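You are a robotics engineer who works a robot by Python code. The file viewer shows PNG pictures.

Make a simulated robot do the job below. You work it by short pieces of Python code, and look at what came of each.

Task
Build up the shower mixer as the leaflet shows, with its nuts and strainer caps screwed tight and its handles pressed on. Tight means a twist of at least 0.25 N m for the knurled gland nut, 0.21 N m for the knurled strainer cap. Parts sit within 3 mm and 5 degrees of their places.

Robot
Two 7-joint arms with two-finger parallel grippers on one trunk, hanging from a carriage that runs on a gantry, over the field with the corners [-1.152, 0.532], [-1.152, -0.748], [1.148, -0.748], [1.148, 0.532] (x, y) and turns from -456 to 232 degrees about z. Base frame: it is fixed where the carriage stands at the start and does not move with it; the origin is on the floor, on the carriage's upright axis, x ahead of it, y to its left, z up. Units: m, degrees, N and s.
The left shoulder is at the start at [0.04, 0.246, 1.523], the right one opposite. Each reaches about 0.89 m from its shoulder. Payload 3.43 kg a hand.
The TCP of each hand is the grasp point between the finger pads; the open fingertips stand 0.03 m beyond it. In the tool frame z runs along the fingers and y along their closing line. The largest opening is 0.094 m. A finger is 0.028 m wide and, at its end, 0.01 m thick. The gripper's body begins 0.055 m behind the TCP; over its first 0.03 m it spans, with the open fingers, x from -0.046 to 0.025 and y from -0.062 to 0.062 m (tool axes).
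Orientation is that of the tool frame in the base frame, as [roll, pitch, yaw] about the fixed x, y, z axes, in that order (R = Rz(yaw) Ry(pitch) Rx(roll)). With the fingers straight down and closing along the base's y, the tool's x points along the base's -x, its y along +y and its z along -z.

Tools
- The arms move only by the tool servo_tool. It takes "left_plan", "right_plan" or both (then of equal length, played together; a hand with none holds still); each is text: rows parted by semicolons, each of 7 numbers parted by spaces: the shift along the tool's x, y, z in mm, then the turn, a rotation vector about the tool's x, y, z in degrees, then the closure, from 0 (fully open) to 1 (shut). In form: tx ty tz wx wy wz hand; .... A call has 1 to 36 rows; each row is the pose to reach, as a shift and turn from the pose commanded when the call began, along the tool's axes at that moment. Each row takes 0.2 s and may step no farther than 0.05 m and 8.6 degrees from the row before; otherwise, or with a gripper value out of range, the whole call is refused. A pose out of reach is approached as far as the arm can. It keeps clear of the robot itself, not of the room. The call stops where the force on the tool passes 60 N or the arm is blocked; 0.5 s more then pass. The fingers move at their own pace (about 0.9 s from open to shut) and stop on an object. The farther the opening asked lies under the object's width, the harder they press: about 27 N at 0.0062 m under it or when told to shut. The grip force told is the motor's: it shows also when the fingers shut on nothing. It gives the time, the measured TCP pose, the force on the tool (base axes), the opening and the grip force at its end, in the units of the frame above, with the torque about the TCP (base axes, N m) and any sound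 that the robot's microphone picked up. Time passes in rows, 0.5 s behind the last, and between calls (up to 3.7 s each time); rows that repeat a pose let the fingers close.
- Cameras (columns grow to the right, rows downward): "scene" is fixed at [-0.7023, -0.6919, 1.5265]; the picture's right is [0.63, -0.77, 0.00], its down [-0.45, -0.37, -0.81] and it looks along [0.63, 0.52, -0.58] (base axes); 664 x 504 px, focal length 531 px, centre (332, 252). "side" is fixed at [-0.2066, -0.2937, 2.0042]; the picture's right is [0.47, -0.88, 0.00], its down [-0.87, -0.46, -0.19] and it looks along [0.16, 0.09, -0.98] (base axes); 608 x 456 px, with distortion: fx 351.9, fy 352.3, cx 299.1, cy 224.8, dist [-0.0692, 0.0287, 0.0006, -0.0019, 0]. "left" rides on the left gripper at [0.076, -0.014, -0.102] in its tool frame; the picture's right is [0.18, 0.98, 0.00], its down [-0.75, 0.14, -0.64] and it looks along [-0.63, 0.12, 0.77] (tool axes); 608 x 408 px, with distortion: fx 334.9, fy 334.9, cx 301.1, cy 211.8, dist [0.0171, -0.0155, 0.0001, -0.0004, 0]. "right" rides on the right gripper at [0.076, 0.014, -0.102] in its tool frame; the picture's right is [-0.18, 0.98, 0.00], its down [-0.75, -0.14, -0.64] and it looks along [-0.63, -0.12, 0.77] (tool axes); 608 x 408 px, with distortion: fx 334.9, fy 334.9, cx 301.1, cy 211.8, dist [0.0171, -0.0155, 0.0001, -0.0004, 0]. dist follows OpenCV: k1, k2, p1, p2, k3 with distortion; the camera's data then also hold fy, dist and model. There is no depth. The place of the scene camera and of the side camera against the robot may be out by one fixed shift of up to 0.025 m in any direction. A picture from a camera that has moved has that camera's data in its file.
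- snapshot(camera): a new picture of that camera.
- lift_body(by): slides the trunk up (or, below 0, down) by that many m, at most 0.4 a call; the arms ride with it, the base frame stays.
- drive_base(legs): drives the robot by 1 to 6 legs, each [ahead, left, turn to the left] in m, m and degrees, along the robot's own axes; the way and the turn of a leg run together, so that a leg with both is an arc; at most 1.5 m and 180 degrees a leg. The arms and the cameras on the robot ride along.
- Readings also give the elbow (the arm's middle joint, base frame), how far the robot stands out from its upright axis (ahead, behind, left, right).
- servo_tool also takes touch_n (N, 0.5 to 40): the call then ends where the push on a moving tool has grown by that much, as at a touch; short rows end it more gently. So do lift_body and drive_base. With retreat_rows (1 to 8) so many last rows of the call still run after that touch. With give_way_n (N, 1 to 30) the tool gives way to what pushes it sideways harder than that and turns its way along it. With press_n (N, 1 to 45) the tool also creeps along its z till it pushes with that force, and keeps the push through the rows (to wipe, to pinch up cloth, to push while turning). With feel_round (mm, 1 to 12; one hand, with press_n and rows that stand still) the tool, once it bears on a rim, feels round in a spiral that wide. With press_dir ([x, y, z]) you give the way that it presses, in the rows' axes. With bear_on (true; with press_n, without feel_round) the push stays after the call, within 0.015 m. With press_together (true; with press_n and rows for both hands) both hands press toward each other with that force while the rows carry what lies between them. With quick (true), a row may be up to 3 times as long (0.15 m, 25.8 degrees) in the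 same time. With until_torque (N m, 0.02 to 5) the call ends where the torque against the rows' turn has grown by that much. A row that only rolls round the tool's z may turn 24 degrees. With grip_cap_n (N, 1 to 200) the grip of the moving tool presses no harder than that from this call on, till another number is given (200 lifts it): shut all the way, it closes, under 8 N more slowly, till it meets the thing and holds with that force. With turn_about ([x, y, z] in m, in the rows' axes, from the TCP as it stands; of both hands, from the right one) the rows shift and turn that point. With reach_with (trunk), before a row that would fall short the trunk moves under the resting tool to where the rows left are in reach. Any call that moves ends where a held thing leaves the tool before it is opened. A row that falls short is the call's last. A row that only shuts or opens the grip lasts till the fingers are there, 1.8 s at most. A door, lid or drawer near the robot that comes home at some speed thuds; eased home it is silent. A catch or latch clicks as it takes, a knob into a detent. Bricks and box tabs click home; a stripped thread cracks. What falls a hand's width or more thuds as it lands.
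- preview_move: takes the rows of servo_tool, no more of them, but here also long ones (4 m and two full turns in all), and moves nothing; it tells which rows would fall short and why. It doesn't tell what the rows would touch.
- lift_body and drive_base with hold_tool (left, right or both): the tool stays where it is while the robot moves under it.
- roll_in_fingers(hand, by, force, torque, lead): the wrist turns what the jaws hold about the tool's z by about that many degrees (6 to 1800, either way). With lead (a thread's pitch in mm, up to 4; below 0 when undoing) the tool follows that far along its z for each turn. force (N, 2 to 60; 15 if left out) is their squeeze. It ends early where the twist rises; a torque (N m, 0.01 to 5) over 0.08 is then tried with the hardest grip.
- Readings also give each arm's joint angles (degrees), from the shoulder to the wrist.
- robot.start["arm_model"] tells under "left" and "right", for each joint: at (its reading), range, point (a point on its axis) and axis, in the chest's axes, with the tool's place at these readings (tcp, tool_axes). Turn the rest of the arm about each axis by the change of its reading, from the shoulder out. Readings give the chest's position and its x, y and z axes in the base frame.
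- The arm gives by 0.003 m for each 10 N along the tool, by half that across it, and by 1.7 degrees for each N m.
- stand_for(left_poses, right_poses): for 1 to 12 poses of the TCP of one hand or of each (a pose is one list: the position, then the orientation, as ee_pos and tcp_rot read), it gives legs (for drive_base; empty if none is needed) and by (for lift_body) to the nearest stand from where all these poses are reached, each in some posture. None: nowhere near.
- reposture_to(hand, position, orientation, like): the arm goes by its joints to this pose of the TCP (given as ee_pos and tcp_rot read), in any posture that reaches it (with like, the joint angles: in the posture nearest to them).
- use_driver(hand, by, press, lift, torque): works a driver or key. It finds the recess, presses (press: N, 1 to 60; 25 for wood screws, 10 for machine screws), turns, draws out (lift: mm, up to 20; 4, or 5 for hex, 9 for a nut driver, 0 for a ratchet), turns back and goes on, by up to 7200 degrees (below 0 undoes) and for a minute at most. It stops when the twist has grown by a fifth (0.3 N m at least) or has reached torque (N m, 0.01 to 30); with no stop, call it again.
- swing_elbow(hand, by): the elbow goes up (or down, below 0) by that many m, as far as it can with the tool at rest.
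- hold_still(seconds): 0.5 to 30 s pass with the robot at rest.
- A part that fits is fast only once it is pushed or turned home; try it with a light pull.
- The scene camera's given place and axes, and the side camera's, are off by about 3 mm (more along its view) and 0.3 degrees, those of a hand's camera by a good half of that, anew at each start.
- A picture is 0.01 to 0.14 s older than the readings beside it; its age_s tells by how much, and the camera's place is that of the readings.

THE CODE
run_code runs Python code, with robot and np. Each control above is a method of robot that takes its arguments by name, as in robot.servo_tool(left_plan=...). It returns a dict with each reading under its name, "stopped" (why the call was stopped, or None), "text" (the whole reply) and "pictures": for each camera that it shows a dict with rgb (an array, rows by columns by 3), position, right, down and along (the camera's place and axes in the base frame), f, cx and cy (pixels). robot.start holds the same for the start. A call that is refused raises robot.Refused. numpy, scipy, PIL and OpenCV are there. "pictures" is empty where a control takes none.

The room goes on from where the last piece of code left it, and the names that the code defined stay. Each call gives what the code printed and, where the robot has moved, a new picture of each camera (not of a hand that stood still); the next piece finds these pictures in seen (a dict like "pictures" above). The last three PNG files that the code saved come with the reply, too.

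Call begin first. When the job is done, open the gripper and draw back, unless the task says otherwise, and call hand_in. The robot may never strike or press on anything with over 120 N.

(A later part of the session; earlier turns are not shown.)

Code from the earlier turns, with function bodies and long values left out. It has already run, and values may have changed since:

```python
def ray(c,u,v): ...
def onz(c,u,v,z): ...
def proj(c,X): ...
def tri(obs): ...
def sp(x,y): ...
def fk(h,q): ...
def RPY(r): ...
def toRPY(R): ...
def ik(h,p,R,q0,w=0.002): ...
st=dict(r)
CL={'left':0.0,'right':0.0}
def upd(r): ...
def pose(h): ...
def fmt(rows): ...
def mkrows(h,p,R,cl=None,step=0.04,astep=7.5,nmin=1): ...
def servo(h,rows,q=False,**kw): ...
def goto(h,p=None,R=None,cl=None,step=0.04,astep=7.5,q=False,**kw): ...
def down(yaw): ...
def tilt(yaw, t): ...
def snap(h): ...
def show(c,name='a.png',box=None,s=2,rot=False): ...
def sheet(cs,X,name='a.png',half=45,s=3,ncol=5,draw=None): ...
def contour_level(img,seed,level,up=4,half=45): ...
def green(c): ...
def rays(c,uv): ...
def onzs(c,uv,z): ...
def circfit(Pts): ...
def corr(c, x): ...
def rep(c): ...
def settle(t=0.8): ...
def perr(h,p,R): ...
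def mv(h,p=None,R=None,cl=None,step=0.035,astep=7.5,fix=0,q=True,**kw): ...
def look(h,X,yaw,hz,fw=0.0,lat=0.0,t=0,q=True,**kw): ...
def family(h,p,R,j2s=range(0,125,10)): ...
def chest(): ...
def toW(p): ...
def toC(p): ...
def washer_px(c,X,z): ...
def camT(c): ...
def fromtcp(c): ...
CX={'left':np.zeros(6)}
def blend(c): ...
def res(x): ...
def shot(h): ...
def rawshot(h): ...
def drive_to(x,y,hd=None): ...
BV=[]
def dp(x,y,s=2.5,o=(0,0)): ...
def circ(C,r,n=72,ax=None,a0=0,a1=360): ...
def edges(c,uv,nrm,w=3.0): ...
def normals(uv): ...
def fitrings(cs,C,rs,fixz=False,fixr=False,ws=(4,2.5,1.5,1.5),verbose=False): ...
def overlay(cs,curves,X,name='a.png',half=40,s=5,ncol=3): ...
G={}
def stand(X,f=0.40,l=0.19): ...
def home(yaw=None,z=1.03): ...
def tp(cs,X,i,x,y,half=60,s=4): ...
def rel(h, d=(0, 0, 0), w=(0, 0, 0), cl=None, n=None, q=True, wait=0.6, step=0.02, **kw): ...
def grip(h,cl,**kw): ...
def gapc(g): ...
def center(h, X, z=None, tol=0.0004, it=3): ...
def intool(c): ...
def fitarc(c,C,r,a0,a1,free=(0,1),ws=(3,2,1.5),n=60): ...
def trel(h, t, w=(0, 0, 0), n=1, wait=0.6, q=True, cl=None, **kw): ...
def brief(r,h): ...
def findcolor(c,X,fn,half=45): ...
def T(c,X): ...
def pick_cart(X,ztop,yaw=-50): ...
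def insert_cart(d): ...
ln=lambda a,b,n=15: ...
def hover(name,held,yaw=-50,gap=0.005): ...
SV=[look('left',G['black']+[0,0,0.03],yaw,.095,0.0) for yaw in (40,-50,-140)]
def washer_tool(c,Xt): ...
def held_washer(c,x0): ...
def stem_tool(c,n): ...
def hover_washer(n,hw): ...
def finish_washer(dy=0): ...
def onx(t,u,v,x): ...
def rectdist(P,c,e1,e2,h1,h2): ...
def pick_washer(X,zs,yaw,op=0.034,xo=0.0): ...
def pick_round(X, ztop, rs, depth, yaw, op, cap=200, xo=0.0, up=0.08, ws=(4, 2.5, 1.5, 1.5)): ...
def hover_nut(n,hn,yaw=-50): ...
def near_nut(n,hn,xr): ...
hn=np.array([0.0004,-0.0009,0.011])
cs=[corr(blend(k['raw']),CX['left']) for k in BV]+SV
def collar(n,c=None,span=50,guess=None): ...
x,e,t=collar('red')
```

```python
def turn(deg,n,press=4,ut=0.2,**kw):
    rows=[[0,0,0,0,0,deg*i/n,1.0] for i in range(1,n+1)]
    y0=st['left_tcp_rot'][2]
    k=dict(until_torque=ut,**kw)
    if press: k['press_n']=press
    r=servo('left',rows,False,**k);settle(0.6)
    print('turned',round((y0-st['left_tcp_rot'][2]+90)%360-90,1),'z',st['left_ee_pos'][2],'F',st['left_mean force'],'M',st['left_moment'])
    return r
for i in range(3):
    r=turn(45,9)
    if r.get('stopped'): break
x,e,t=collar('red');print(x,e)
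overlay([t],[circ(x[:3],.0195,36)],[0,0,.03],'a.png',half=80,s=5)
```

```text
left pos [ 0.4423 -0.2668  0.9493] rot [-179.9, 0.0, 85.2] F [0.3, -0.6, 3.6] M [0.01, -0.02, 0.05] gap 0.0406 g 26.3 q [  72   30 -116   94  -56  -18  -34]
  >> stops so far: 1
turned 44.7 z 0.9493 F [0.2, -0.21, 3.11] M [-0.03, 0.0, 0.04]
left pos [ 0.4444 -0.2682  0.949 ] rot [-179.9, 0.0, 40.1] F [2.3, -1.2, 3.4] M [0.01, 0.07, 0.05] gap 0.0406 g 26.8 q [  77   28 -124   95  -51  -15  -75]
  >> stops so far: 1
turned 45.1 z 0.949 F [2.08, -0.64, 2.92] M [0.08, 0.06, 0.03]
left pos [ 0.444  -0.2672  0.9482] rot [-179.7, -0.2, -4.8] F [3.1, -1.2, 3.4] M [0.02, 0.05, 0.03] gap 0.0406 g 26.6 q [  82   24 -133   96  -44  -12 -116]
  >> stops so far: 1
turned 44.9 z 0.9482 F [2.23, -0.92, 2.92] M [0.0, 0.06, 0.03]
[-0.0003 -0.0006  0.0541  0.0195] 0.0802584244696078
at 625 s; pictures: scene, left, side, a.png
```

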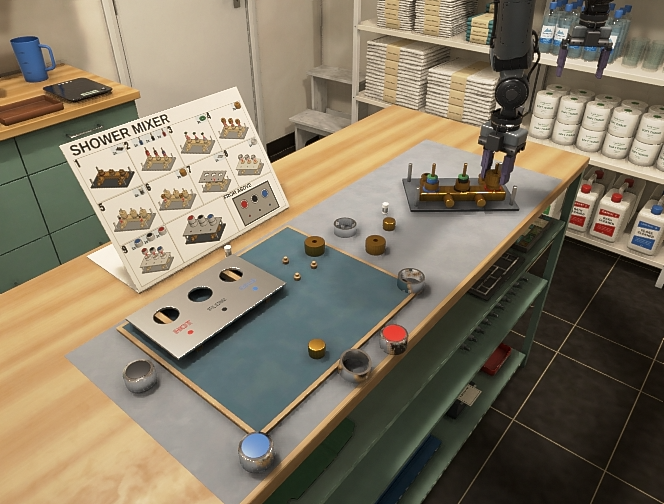

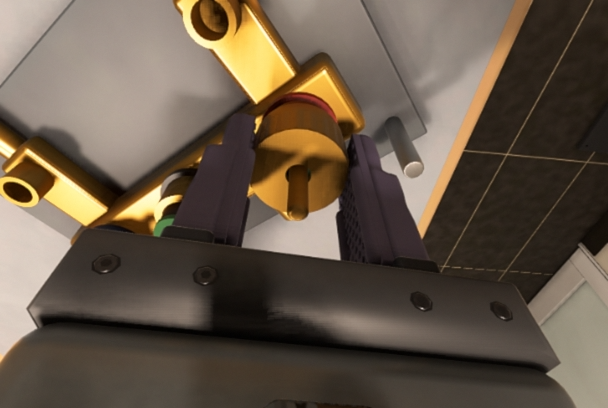

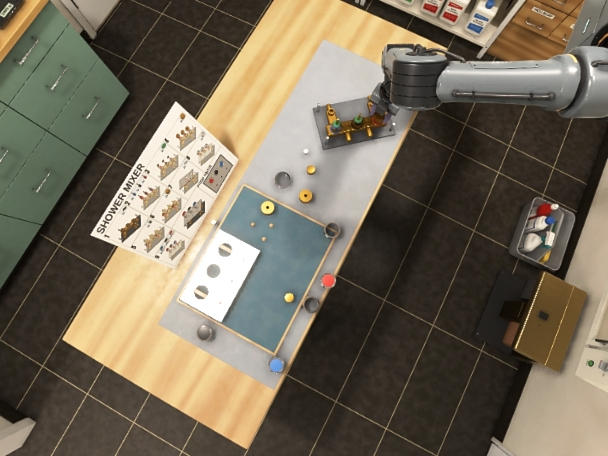

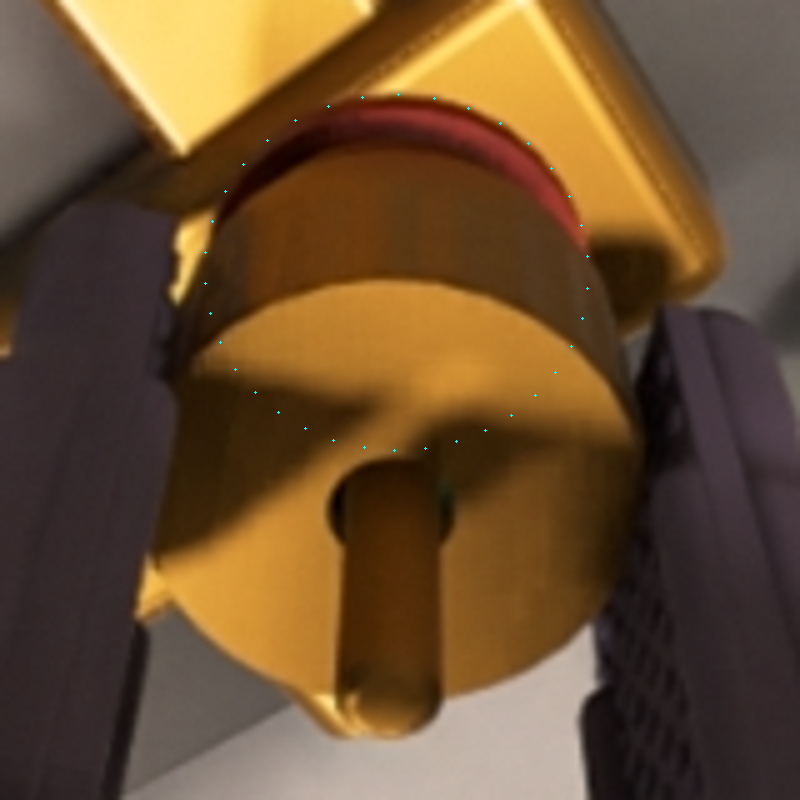

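```python
def rollback(deg):
    n=int(np.ceil(abs(deg)/12));servo('left',[[0,0,0,0,0,-deg*i/n,CL['left']] for i in range(1,n+1)],True);settle()
def recentre(ztop_t,rs,it=2):
    for i in range(it):
        c=shot('left');t=intool(c);x,e=fitrings([t],[0.0003,-.0008,ztop_t],rs,fixz=True,fixr=True,ws=(4,2.5,1.5))
        d=np.array([x[0]-0.0003,x[1]+.0008])
        if np.linalg.norm(d)<0.0005: break
        trel('left',[d[0]*800,d[1]*800,0])
    print('recentre',x[:3],e);return t,x
def regrip(op,back,ztop_t,rs,cap):
    servo('left',[[0]*6+[gapc(op)]]*2,True);settle(0.5)
    rollback(back)
    t,x=recentre(ztop_t,rs)
    grip('left',1.0,grip_cap_n=cap);brief(st,'left')
regrip(0.054,225,0.011,[0.0203,0.0052],10)
for i in range(5):
    r=turn(45,12,press=3,ut=0.15)
    if r.get('stopped'): break
x,e,t=collar('red');print(x,e)
overlay([t],[circ(x[:3],.0195,36)],[0,0,.03],'a.png',half=80,s=5)
```

```text
recentre [-0.0001 -0.0007  0.011 ] 0.3264874987853036
gap 0.0408 force 8.2 [-0.17, 0.01, -0.26]
left pos [ 0.4429 -0.2685  0.9462] rot [179.9, 0.0, -140.0] F [0.2, 0.2, 0.0] M [0.02, 0.04, 0.05] gap 0.0408 g 8.2 q [ 52  34 -87  91 -70 -31  89]
  >> stops so far: 1
left pos [ 0.4434 -0.2683  0.9461] rot [-180.0, 0.2, 175.2] F [0.2, -0.9, 2.6] M [-0.03, -0.01, -0.08] gap 0.0407 g 7.9 q [ 56  34 -94  91 -67 -28  47]
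  >> stops so far: 1
turned 45.0 z 0.9461 F [-0.35, -0.83, 2.8] M [-0.01, -0.02, -0.02]
left pos [ 0.4435 -0.268   0.9459] rot [180.0, 0.2, 130.2] F [1.6, 0.5, 2.1] M [0.0, 0.04, -0.03] gap 0.0407 g 8.0 q [  61   34 -101   92  -63  -24    4]
  >> stops so far: 1
turned 44.8 z 0.9459 F [1.55, 1.17, 2.53] M [-0.05, 0.01, 0.04]
left pos [ 0.4434 -0.2664  0.945 ] rot [179.7, 0.0, 85.0] F [2.4, 0.6, 2.8] M [-0.01, 0.01, 0.05] gap 0.0406 g 7.5 q [  66   32 -108   93  -59  -21  -38]
  >> stops so far: 1
turned 45.2 z 0.945 F [1.9, 0.76, 2.91] M [-0.03, 0.02, 0.04]
left pos [ 0.4436 -0.2669  0.9446] rot [180.0, -0.2, 40.1] F [1.4, 0.3, 3.3] M [0.04, 0.0, 0.05] gap 0.0400 g 7.2 q [  72   30 -117   94  -54  -18  -79]
  >> stops so far: 1
turned 45.0 z 0.9448 F [1.48, 0.73, 2.95] M [0.01, -0.02, 0.03]
left pos [ 0.4417 -0.2681  0.9436] rot [-180.0, -0.2, -5.0] F [0.9, -0.8, 3.6] M [0.0, -0.01, 0.04] gap 0.0388 g 8.0 q [  77   27 -126   94  -49  -14 -120]
  >> stops so far: 1
turned 45.1 z 0.9436 F [0.43, -0.36, 3.67] M [-0.06, 0.0, -0.02]
[ 0.0015 -0.0007  0.0505  0.0195] 0.09082340861203622
at 654 s; pictures: scene, left, side, a.png
```

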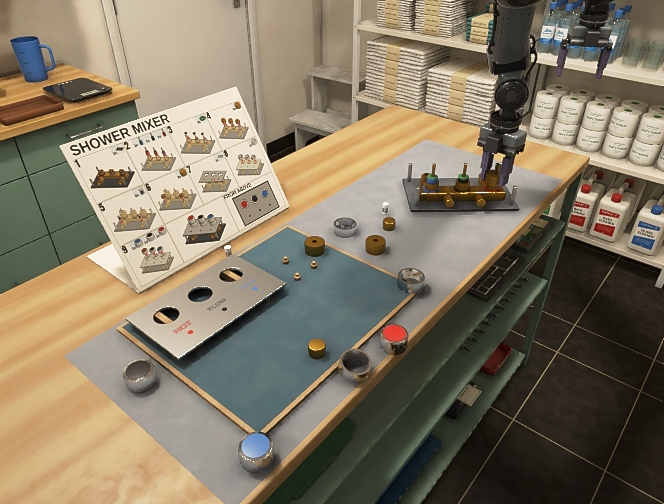

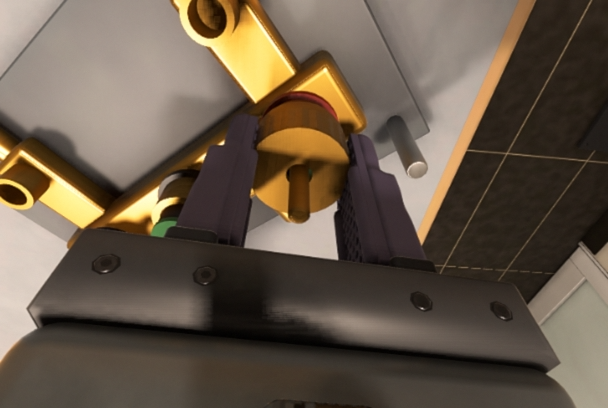

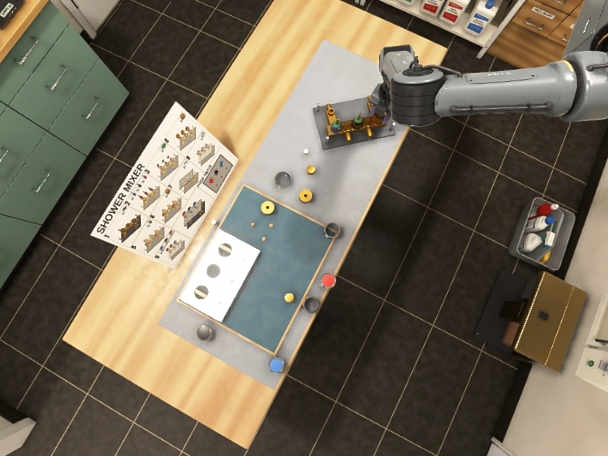

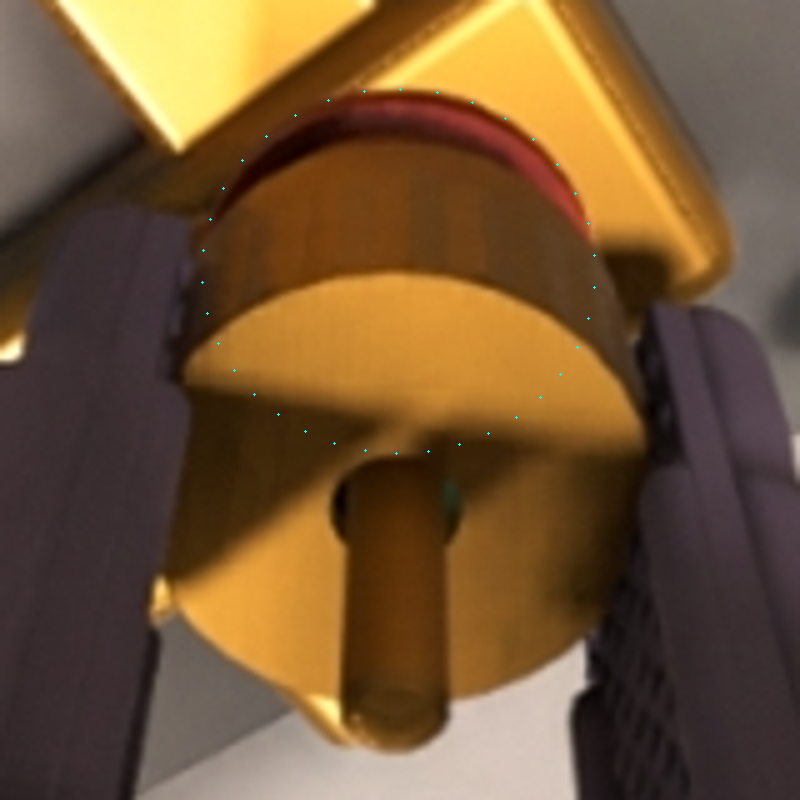

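```python
regrip(0.054,225,0.0115,[0.0203,0.0052],14)
for i in range(5):
    r=turn(45,12,press=3,ut=0.15)
    if r.get('stopped'): break
x,e,t=collar('red');print(x,e)
overlay([t],[circ(x[:3],.0195,36)],[0,0,.03],'a.png',half=80,s=5)
```

```text
recentre [ 0.0005 -0.0011  0.0115] 0.2638086400830955
gap 0.0386 force 13.0 [-0.14, 0.17, 0.27]
left pos [ 0.4437 -0.2679  0.9443] rot [179.9, 0.0, -140.1] F [-0.3, 0.4, -0.5] M [0.02, 0.0, 0.0] gap 0.0386 g 13.0 q [ 48  34 -81  90 -72 -34  86]
  >> stops so far: 1
left pos [ 0.444  -0.2672  0.9435] rot [180.0, 0.1, 175.3] F [0.2, -1.2, 4.0] M [-0.03, -0.01, 0.05] gap 0.0386 g 13.4 q [ 52  34 -88  90 -69 -30  44]
  >> stops so far: 1
turned 44.7 z 0.9435 F [0.08, -1.55, 3.23] M [-0.02, 0.01, 0.03]
left pos [ 0.4437 -0.2677  0.9433] rot [-180.0, 0.1, 130.3] F [-0.4, -2.9, 3.3] M [-0.02, 0.0, 0.04] gap 0.0386 g 13.7 q [ 57  34 -95  91 -66 -27   2]
  >> stops so far: 1
turned 45.0 z 0.9432 F [-0.64, -3.07, 1.6] M [-0.03, 0.03, 0.05]
left pos [ 0.4429 -0.2681  0.9434] rot [-180.0, 0.3, 85.3] F [-0.5, -3.9, 1.4] M [0.07, -0.08, 0.03] gap 0.0386 g 13.1 q [  62   33 -103   92  -62  -24  -40]
  >> stops so far: 1
turned 45.0 z 0.9434 F [-0.32, -2.79, 1.48] M [-0.07, -0.04, 0.0]
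left pos [ 0.4425 -0.2679  0.9431] rot [180.0, 0.1, 40.0] F [-1.8, -2.8, 4.0] M [-0.15, -0.01, 0.05] gap 0.0386 g 13.5 q [  68   32 -111   92  -58  -20  -82]
  >> stops so far: 1
turned 45.2 z 0.9431 F [-2.24, -2.57, 3.87] M [0.15, 0.03, 0.07]
left pos [ 0.4427 -0.2678  0.9425] rot [180.0, 0.2, -4.8] F [-3.9, -1.0, 2.9] M [0.11, -0.04, 0.04] gap 0.0386 g 13.1 q [  73   29 -120   93  -53  -17 -123]
  >> stops so far: 1
turned 44.9 z 0.9425 F [-2.67, -0.79, 3.42] M [0.08, -0.05, 0.04]
[ 0.0013 -0.0008  0.0488  0.0195] 0.07990266823887632
at 680 s; pictures: scene, side, a.png
```

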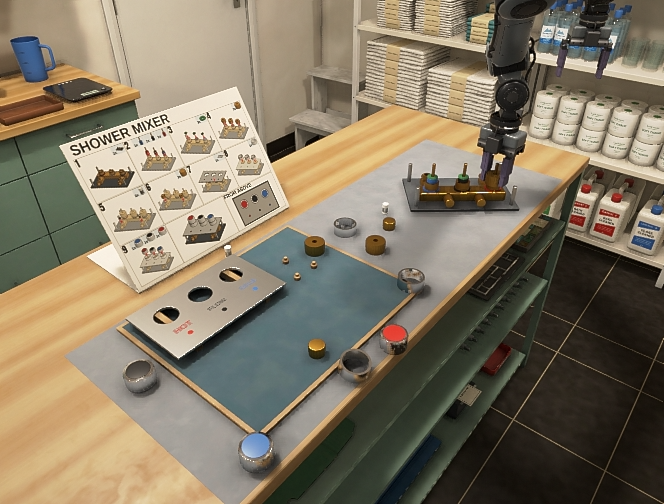

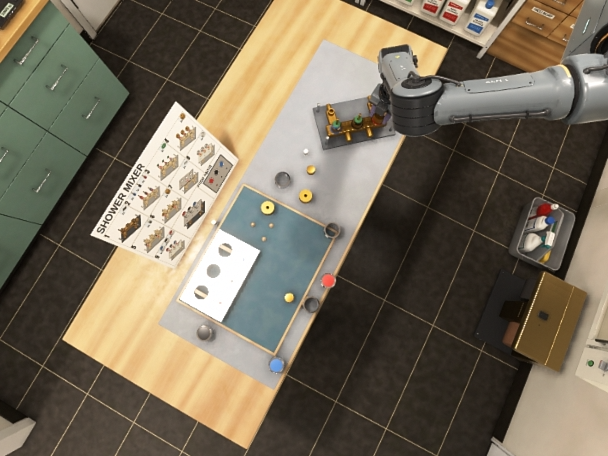

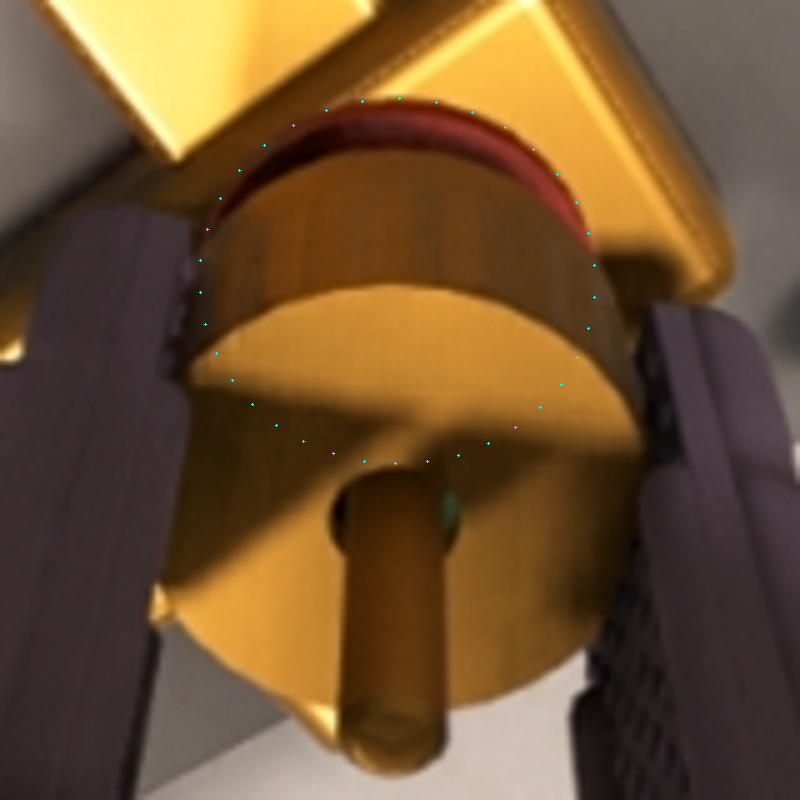

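```python
regrip(0.054,225,0.0112,[0.0203,0.0052],14)
for i in range(5):
    r=turn(45,14,press=3,ut=0.15)
    if r.get('stopped'): break
x,e,t=collar('red');print(x,e)
overlay([t],[circ(x[:3],.0195,36)],[0,0,.03],'a.png',half=80,s=5)
```

```text
recentre [ 0.0002 -0.0004  0.0112] 0.3064806372376955
gap 0.0387 force 12.8 [-0.2, -0.06, 0.15]
left pos [ 0.4449 -0.2668  0.9417] rot [179.8, 0.2, -139.9] F [0.3, 1.0, -0.2] M [-0.09, -0.03, -0.04] gap 0.0387 g 12.8 q [ 45  34 -76  89 -74 -36  85]
  >> stops so far: 1
left pos [ 0.445  -0.2676  0.9411] rot [179.9, 0.4, 175.3] F [0.8, -2.7, 4.4] M [-0.03, 0.06, 0.07] gap 0.0387 g 12.6 q [ 49  34 -83  90 -70 -32  42]
  >> stops so far: 1
turned 44.9 z 0.9411 F [1.17, -2.87, 3.09] M [0.09, -0.13, 0.02]
left pos [ 0.4443 -0.2684  0.9411] rot [-179.9, 0.3, 130.0] F [0.3, -3.6, 4.7] M [-0.04, 0.18, 0.05] gap 0.0387 g 13.1 q [ 54  34 -91  90 -67 -29   0]
  >> stops so far: 1
turned 45.3 z 0.9411 F [-0.15, -3.99, 4.61] M [0.02, 0.08, 0.04]
left pos [ 0.443  -0.268   0.9414] rot [-179.9, 0.2, 85.3] F [-0.6, -3.6, 2.4] M [-0.1, 0.18, 0.03] gap 0.0387 g 12.7 q [ 60  34 -99  91 -64 -26 -42]
  >> stops so far: 1
turned 44.7 z 0.9414 F [-1.19, -3.59, 2.01] M [0.03, 0.17, -0.01]
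left pos [ 0.4437 -0.2685  0.9403] rot [180.0, 0.2, 40.3] F [-1.8, -2.8, 2.6] M [-0.1, 0.19, 0.01] gap 0.0387 g 12.9 q [  65   32 -107   92  -60  -22  -84]
  >> stops so far: 1
turned 45.1 z 0.9403 F [-2.63, -3.58, 2.24] M [-0.05, 0.19, 0.02]
left pos [ 0.4419 -0.2677  0.9405] rot [-179.9, 0.2, -4.8] F [-2.3, -1.3, 0.3] M [0.04, -0.15, 0.01] gap 0.0387 g 13.0 q [  70   30 -116   93  -55  -18 -125]
  >> stops so far: 1
turned 45.0 z 0.9405 F [-3.14, -1.54, 0.84] M [0.07, 0.0, 0.01]
[ 0.0018 -0.0008  0.0462  0.0195] 0.07361663547473152
at 708 s; pictures: scene, side, a.png
```

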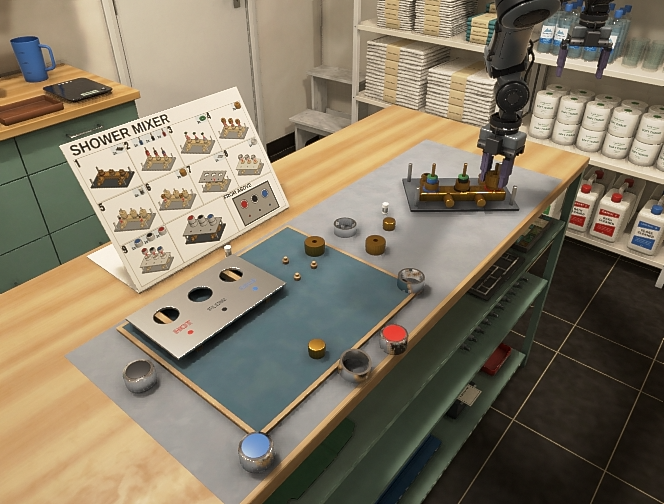

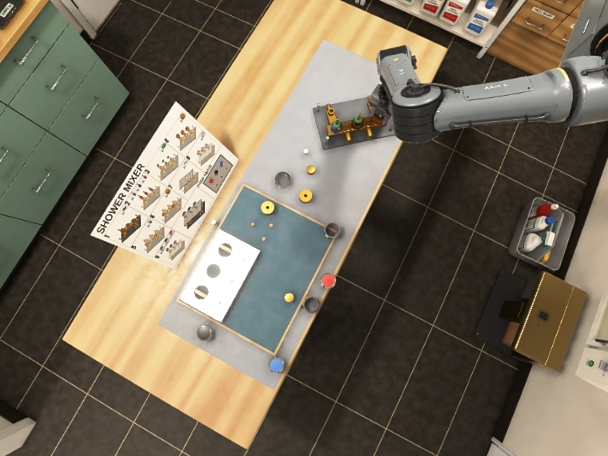

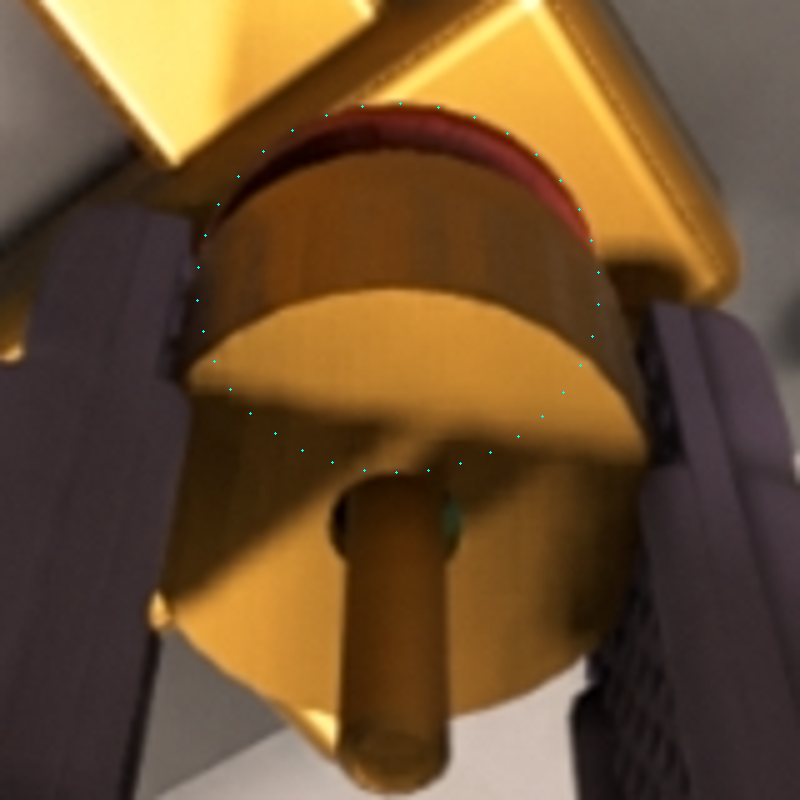

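```python
def regrip(op,back,ztop,rs,cap,zt=0.011):
    # ztop: world height of the part's top
    servo('left',[[0]*6+[gapc(op)]]*2,True);settle(0.5)
    dz=ztop+zt-pose('left')[0][2]
    if abs(dz)>0.001: rel('left',[0,0,dz])
    rollback(back)
    if st['left_joint angles'][2]>-95:
        upd(robot.swing_elbow(hand='left',by=0.05));settle()
    t,x=recentre(pose('left')[0][2]-ztop,rs)
    grip('left',1.0,grip_cap_n=cap);brief(st,'left')
regrip(0.054,215,0.9325,[0.0203,0.0052],14)
for i in range(5):
    r=turn(43,14,press=3,ut=0.15)
    if r.get('stopped'): break
x,e,t=collar('red');print(x,e)
overlay([t],[circ(x[:3],.0195,36)],[0,0,.03],'a.png',half=80,s=5)
```

```text
recentre [ 0.0005 -0.0004  0.0096] 0.25339529718153997
gap 0.0408 force 13.0 [-0.13, 0.38, 0.14]
left pos [ 0.4426 -0.2674  0.9445] rot [179.9, 0.0, -149.8] F [-0.4, 0.2, -0.6] M [-0.23, -0.08, 0.01] gap 0.0408 g 13.0 q [ 58  34 -96  91 -65 -26  82]
  >> stops so far: 1
left pos [ 0.4432 -0.2669  0.942 ] rot [-180.0, -0.2, 167.3] F [-0.1, 2.0, 2.6] M [0.02, 0.1, 0.02] gap 0.0408 g 13.2 q [  63   33 -103   92  -62  -24   42]
  >> stops so far: 1
turned 42.9 z 0.942 F [-0.95, 1.29, 3.08] M [-0.11, 0.05, 0.06]
left pos [ 0.4433 -0.2667  0.9417] rot [180.0, -0.1, 123.9] F [-1.3, 2.4, 3.4] M [-0.01, 0.12, 0.04] gap 0.0407 g 13.2 q [  68   32 -111   93  -58  -20    2]
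  >> stops so far: 1
turned 43.5 z 0.9417 F [-0.37, 2.83, 1.83] M [0.03, -0.09, 0.0]
left pos [ 0.4437 -0.2672  0.9418] rot [-180.0, -0.4, 81.3] F [-0.5, 2.7, 4.7] M [-0.02, -0.02, 0.06] gap 0.0407 g 13.3 q [  72   30 -118   94  -53  -18  -37]
  >> stops so far: 1
turned 42.6 z 0.9418 F [-0.52, 2.1, 5.14] M [-0.04, -0.09, -0.01]
left pos [ 0.4438 -0.2673  0.9416] rot [-179.9, -0.3, 38.3] F [1.3, 1.1, 3.3] M [-0.04, 0.03, 0.04] gap 0.0409 g 12.9 q [  77   27 -126   94  -48  -14  -77]
  >> stops so far: 1
turned 43.0 z 0.9416 F [1.84, 1.65, 2.7] M [-0.18, -0.07, 0.03]
left pos [ 0.4439 -0.2675  0.9414] rot [-179.9, -0.1, -4.8] F [1.2, 2.1, 2.4] M [-0.23, 0.03, 0.07] gap 0.0409 g 12.7 q [  82   23 -135   95  -42  -11 -115]
  >> stops so far: 1
turned 43.1 z 0.9414 F [0.95, 1.81, 3.11] M [0.1, -0.03, 0.04]
[-0.0002  0.0004  0.0472  0.0195] 0.42174877303167113
at 739 s; pictures: scene, side, a.png
```

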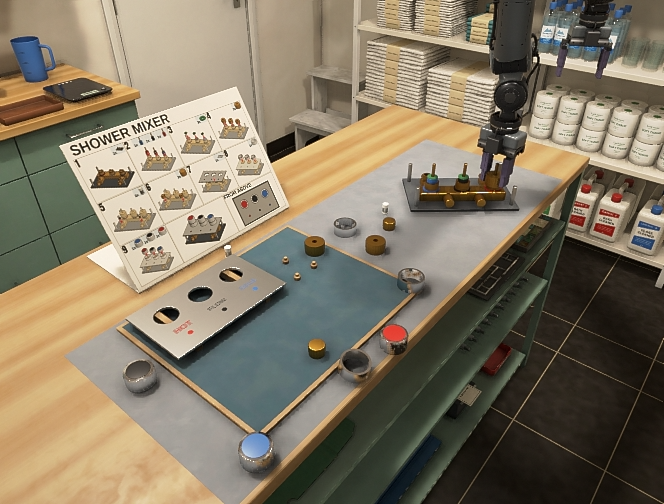

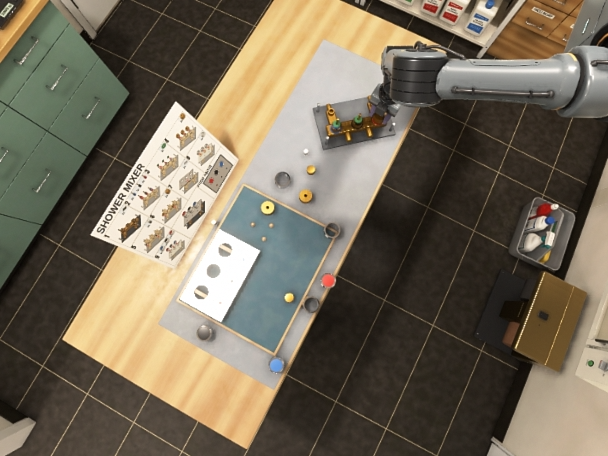

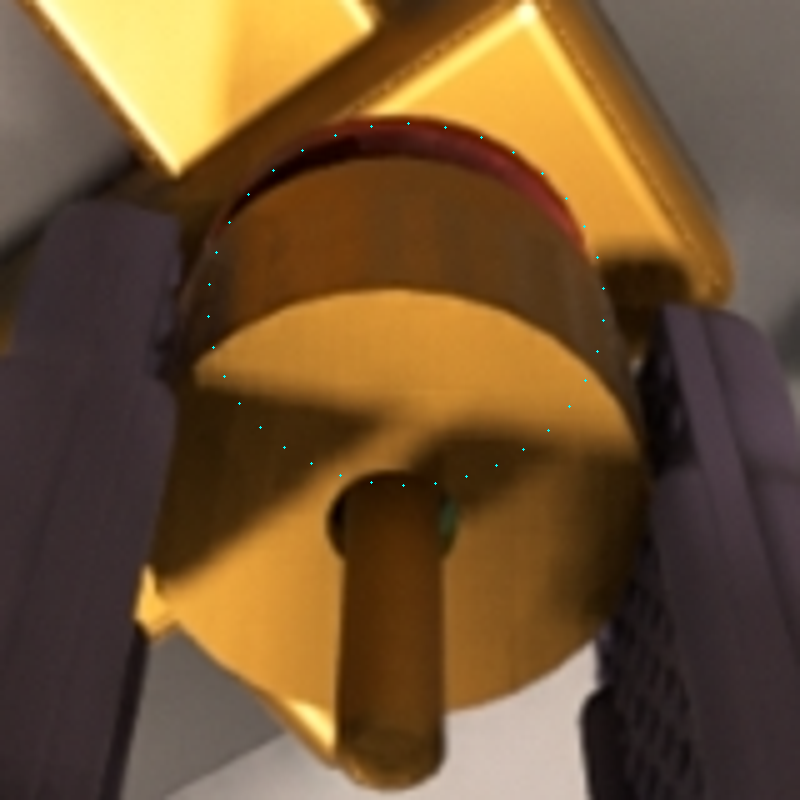

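```python
grip('left',gapc(0.06));rel('left',[0,0,0.075])
NV=[look('left',[*G['red'][:2],0.932],yaw,.075,0.0) for yaw in (-185,-110,-35,40)]
x,e=fitrings(NV,[*G['red'][:2],0.932],[0.0203]);print(x,e)
x2,e=fitrings(NV,[*G['red'][:2],0.9595],[0.004],ws=(3,2,1.5));print(x2,e)
overlay(NV,[circ(x[:3],x[3],36),circ(x2[:3],.004,12)],[*G['red'][:2],0.93],'a.png',half=60,s=5,ncol=2)
c=look('left',[*G['red'][:2],0.93],40,0.075,0.07,t=35,q=False);show(c,'b.png',box=(100,0,500,260),s=3.5)
```

```text
gap 0.0596 force 0.1 [0.22, 0.21, 0.17]
[ 0.4436 -0.2676  0.9307  0.021 ] 0.39253776709260757
[ 0.4438 -0.2679  0.9598  0.0036] 0.3858452017597751
left pos [ 0.3895 -0.3122  1.0047] rot [-179.8, 34.8, -140.0] F [0.3, 0.4, -0.3] M [-0.02, 0.0, 0.01] gap 0.0596 g 0.0 q [ 46  70 -98 118 -14 -20  59]
  >> stops so far: 1
at 757 s; pictures: scene, left, side, a.png, b.png
```

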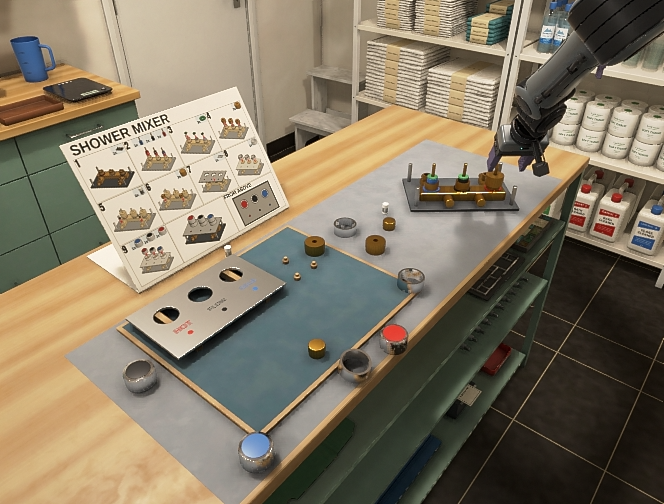

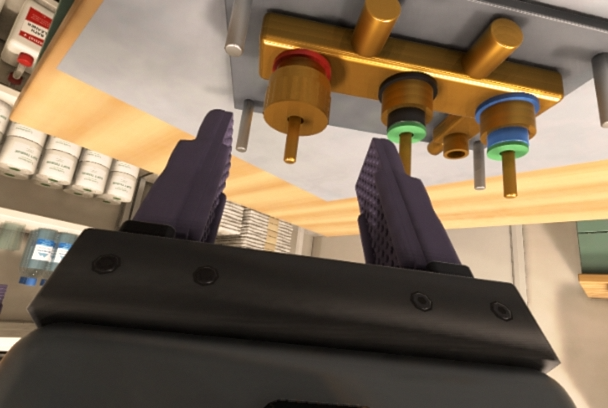

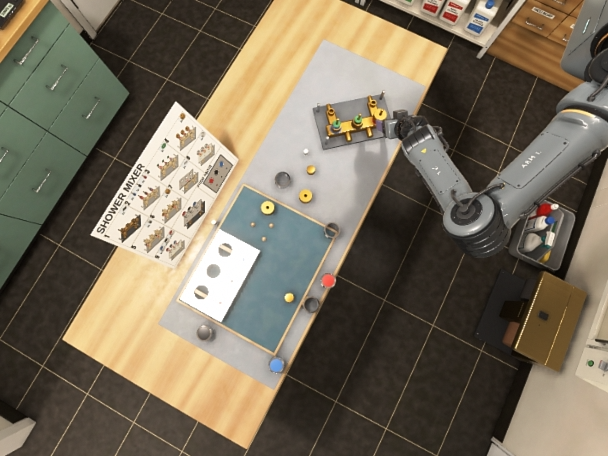

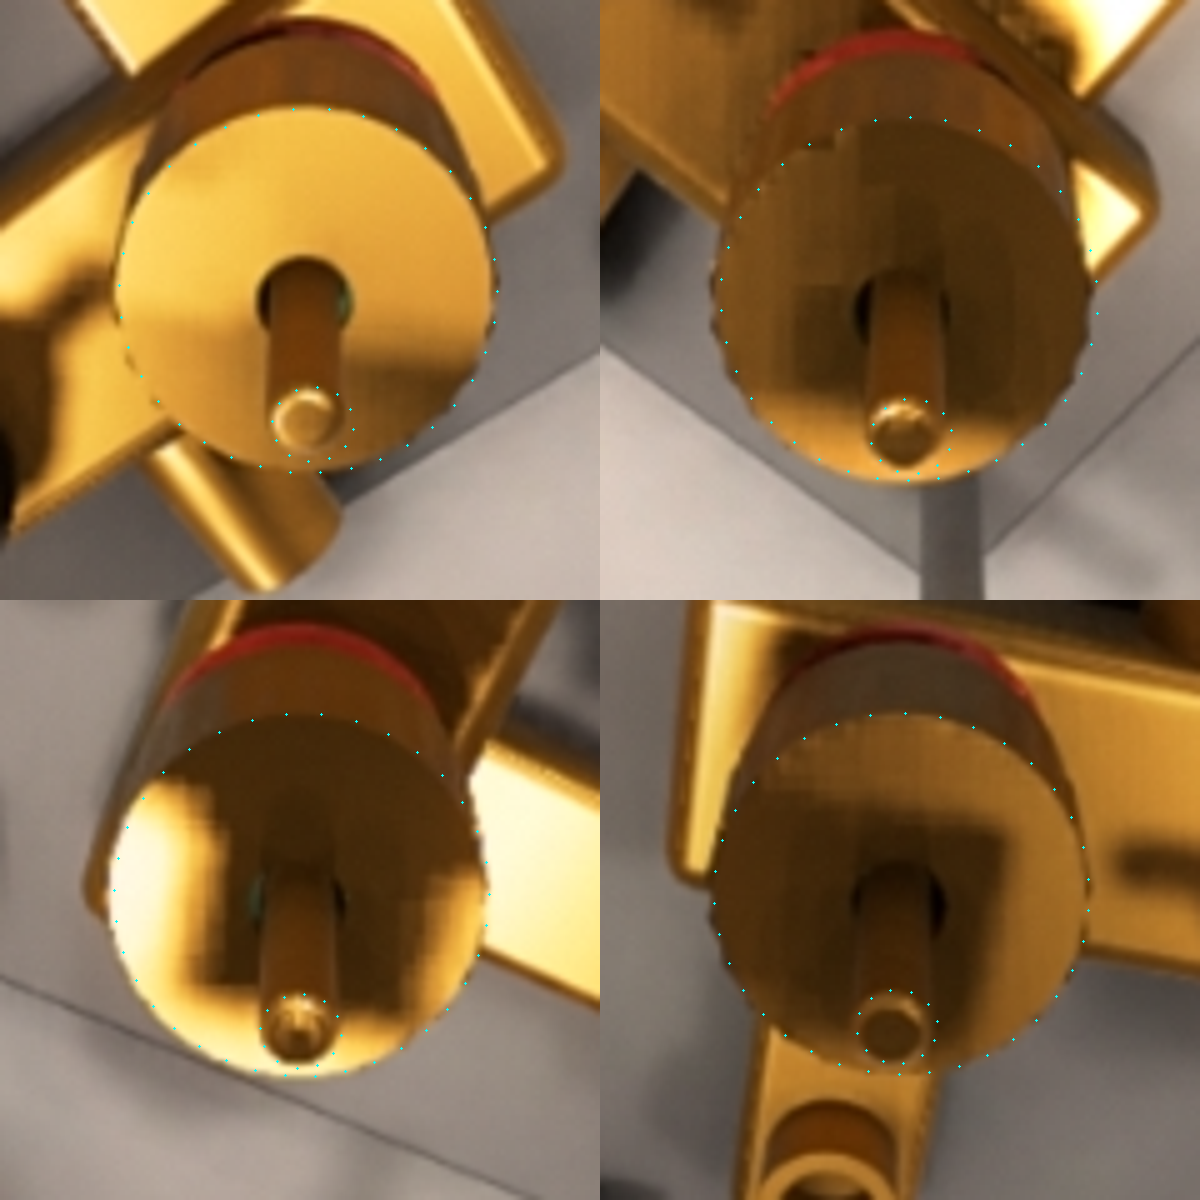

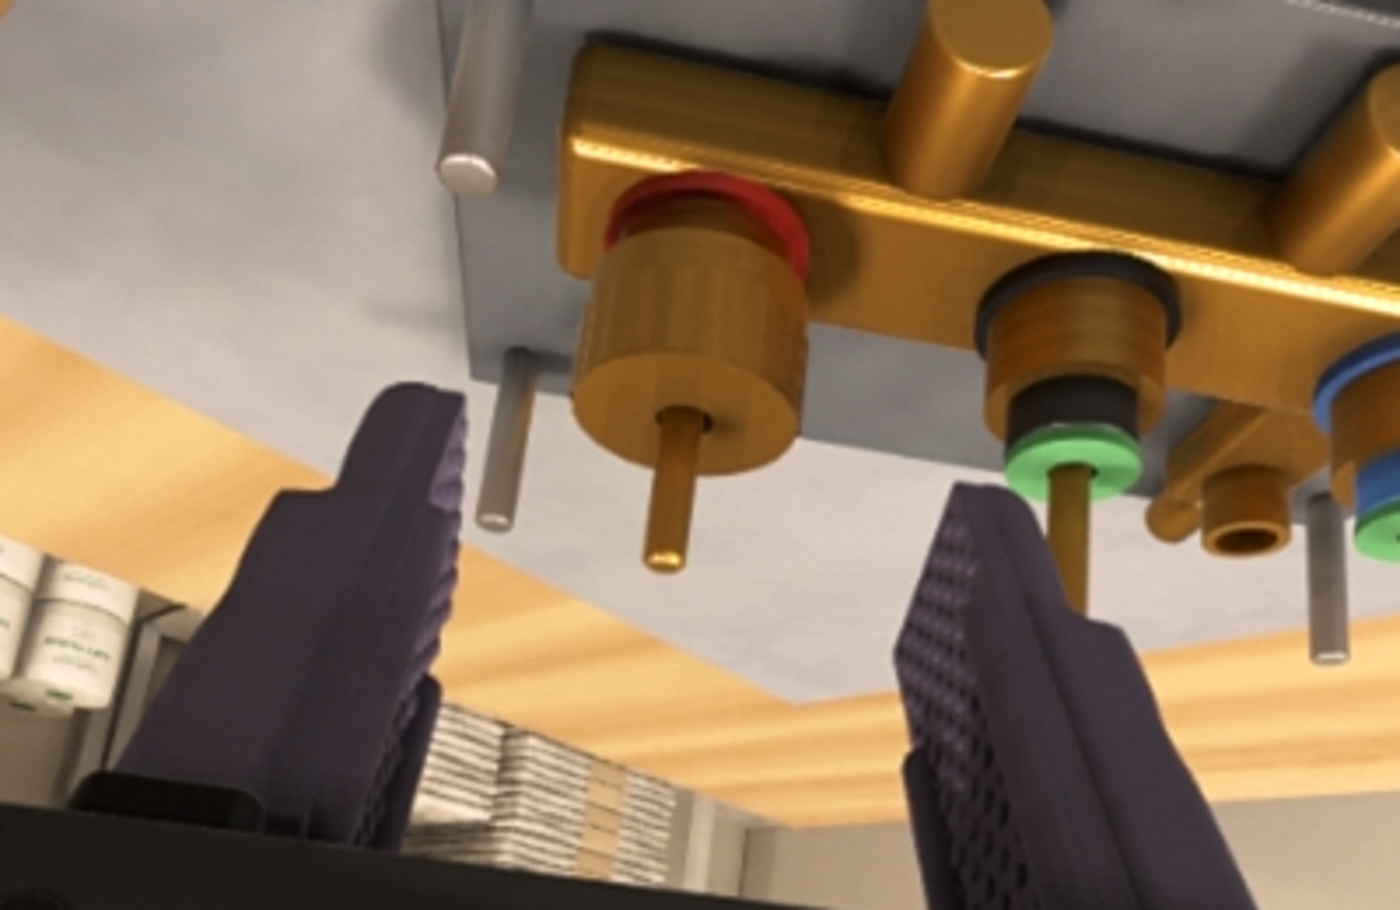

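```python
mv('left',[G['red'][0],G['red'][1],1.01],down(30),astep=5,q=False)
mv('left',[G['red'][0],G['red'][1],0.98],down(30))
recentre(pose('left')[0][2]-0.931,[0.0206])
trel('left',[0,0,(pose('left')[0][2]-0.9425)*1000],n=6,touch_n=4)
recentre(pose('left')[0][2]-0.931,[0.0203,0.0052])
grip('left',1.0,grip_cap_n=14);brief(st,'left')
for i in range(7):
    r=turn(30,15,press=3,ut=0.15)
    if r.get('stopped'): break
x,e,t=collar('red');print(x,e)
overlay([t],[circ(x[:3],.0195,36)],[0,0,.03],'a.png',half=80,s=5)
```

```text
left pos [ 0.4428 -0.2699  1.0111] rot [179.7, 0.1, -150.2] F [-0.5, 0.4, -0.1] M [-0.01, 0.03, -0.02] gap 0.0596 g 0.3 q [ 66  37 -97 102 -72 -23  92]
  >> stops so far: 1
recentre [ 0.0009 -0.0009  0.0484] 0.3224232619446607
recentre [ 0.0001 -0.0019  0.0121] 0.49685122650906427
gap 0.0416 force 13.4 [-0.42, -0.44, 0.09]
left pos [ 0.4442 -0.2675  0.9402] rot [-179.8, 0.2, -149.7] F [-0.2, 0.6, 2.0] M [-0.01, 0.05, 0.0] gap 0.0416 g 13.4 q [  60   33 -100   91  -63  -25   84]
  >> stops so far: 1
left pos [ 0.4443 -0.2678  0.9401] rot [-179.8, 0.2, -179.6] F [-0.6, -1.0, 3.7] M [-0.02, 0.08, 0.13] gap 0.0416 g 13.5 q [  64   33 -105   92  -60  -22   56]
  >> stops so far: 1
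turned 30.1 z 0.9401 F [0.04, -1.18, 3.57] M [0.07, 0.06, 0.07]
left pos [ 0.4443 -0.268   0.94  ] rot [-179.8, 0.1, 167.0] F [0.6, -1.6, 0.2] M [0.21, -0.04, -0.09] gap 0.0416 g 12.9 q [  65   32 -107   92  -59  -22   43]
  >> stops so far: 1 | stopped in row 8 (left hand): the torque grew by the amount asked; the commanded pose is now the measured one
turned 13.1 z 0.94 F [0.54, -0.19, -0.2] M [0.26, -0.05, 0.0]
[ 0.0017 -0.0008  0.047   0.0195] 0.06814149648256376
at 779 s; pictures: scene, left, side, a.png
```

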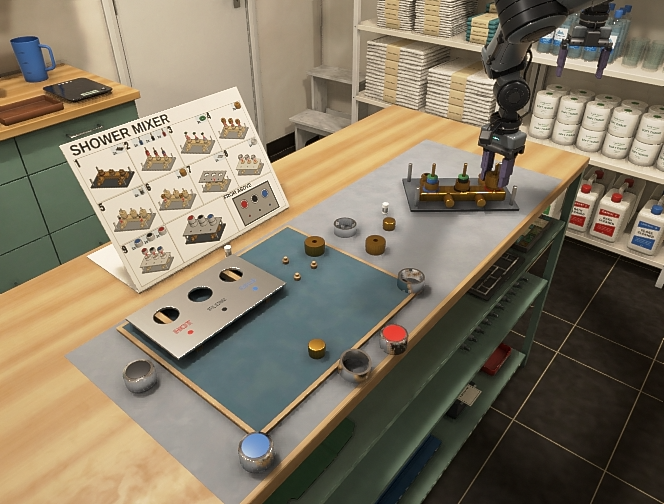

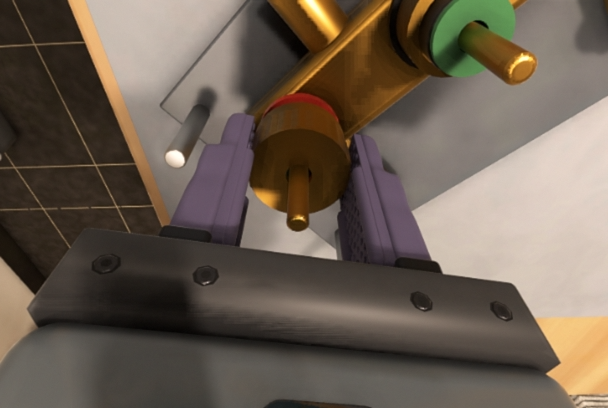

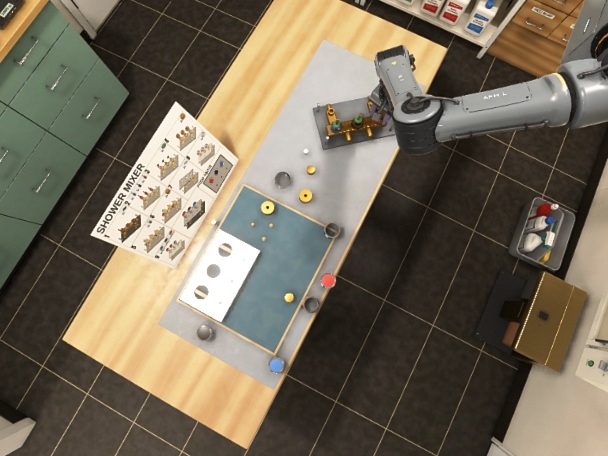

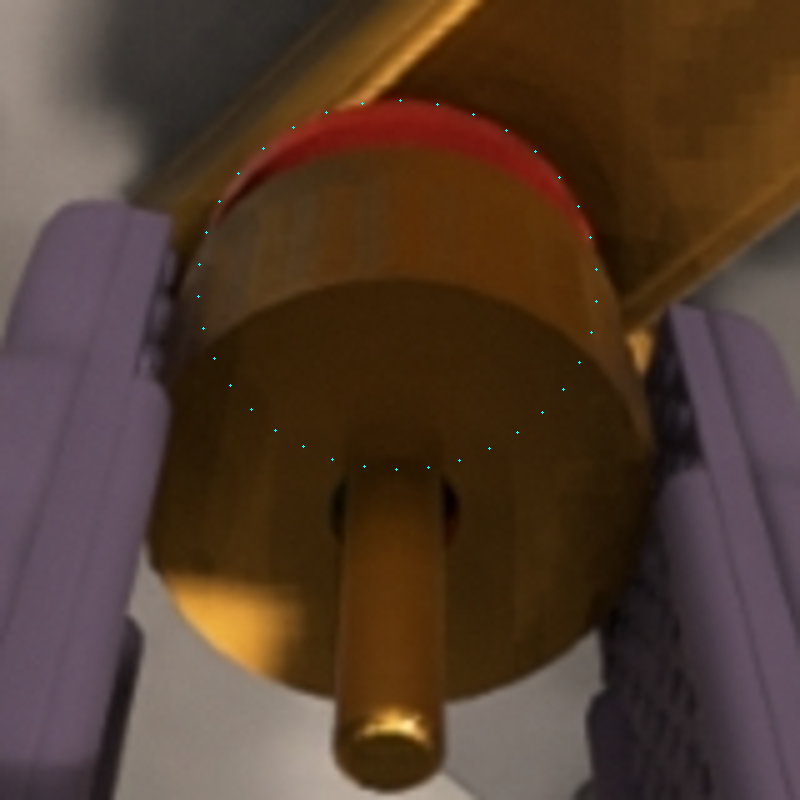

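```python
def mz(n=3):
    v=[]
    for i in range(n): settle(0.5);v.append(st['left_moment'][2])
    return float(np.mean(v)),v
def tighten(target,maxdeg=60):
    tot=0;y0=st['left_tcp_rot'][2];m,v=mz(2)
    while tot<maxdeg:
        s_=2.0 if m<0.15 else 1.0
        servo('left',[[0,0,0,0,0,s_*i/2,1.0] for i in (1,2)],True);tot+=s_
        m,v=mz(2);print(tot,round((y0-st['left_tcp_rot'][2]+90)%360-90,1),v,st['left_mean force'],st['left_finger_gap'],[l for l in st['text'].split('\n') if 'sound' in l.lower() or 'heard' in l.lower()])
        if m>target: break
    return m
grip('left',1.0,grip_cap_n=200)
cb=shot('left')
tighten(0.35,14)
```

```text
gap 0.0416 force 26.5 [-0.08, 0.03, 0.03]
2.0 1.7 [0.04, 0.1] [-0.02, -0.04, 0.07] 0.0416 []
4.0 3.6 [0.08, -0.01] [-0.19, -0.02, 0.69] 0.0416 []
6.0 5.6 [0.05, 0.07] [0.17, 0.19, 0.06] 0.0416 []
8.0 7.7 [0.08, 0.08] [0.09, 0.43, 0.12] 0.0416 []
10.0 9.6 [0.04, 0.11] [-0.39, -0.21, 0.19] 0.0416 []
12.0 11.7 [0.06, 0.02] [-0.15, -0.11, 0.42] 0.0416 []
14.0 13.7 [0.12, -0.06] [0.25, -0.29, -0.05] 0.0416 []
at 792 s; pictures: scene, left, side
```

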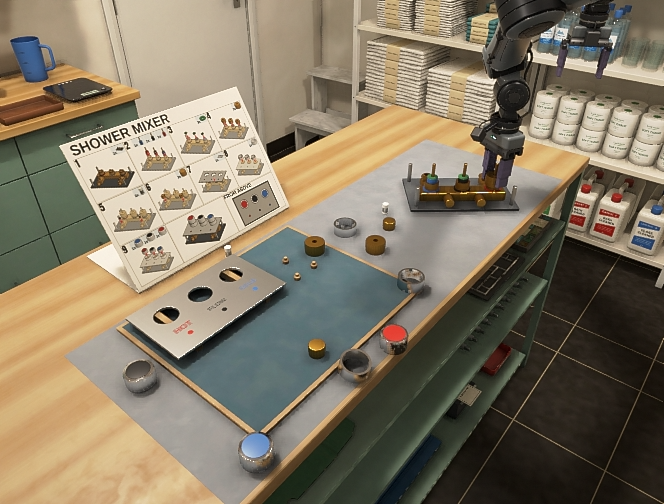

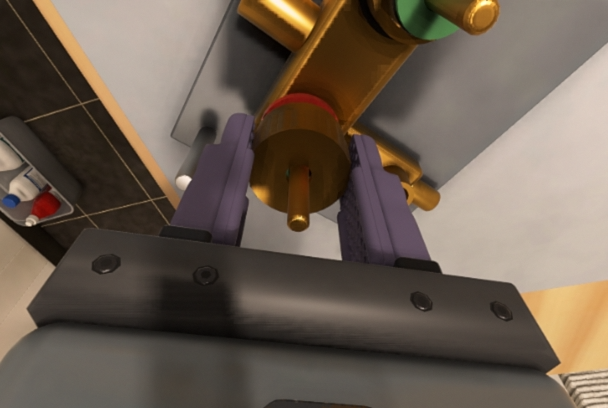

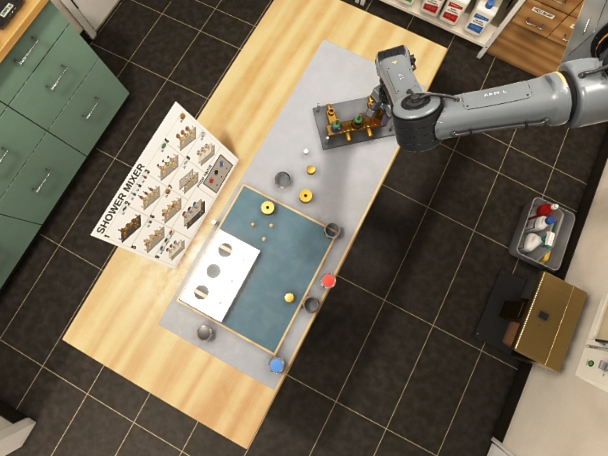

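```python
def creep(n,stepdeg=10,ut=0.25,lim=0.14):
    y0=st['left_tcp_rot'][2]
    for k in range(n):
        r=servo('left',[[0,0,0.0065*stepdeg*i/8,0,0,stepdeg*i/8,1.0] for i in range(1,9)],True,until_torque=ut)
        m,v=mz(3);print(round((y0-st['left_tcp_rot'][2]+90)%360-90,1),round(m,2),v,st['left_mean force'],st['left_finger_gap'],st['left_joint angles'][6])
        if r.get('stopped') or m>lim or st['left_joint angles'][6]<-135: break
    return r,m
r,m=creep(16)
```

```text
left pos [ 0.4442 -0.2681  0.9399] rot [-180.0, 0.2, 152.5] F [-0.5, 0.6, -1.1] M [0.37, -0.17, -0.13] gap 0.0416 g 26.2 q [  67   32 -110   92  -58  -21   30]
  >> stops so far: 1 | stopped in row 3 (left hand): the torque grew by the amount asked; the commanded pose is now the measured one
0.8 0.06 [-0.01, 0.08, 0.12] [-0.24, -0.04, 0.26] 0.0416 29.9
at 795 s; pictures: scene, side
```

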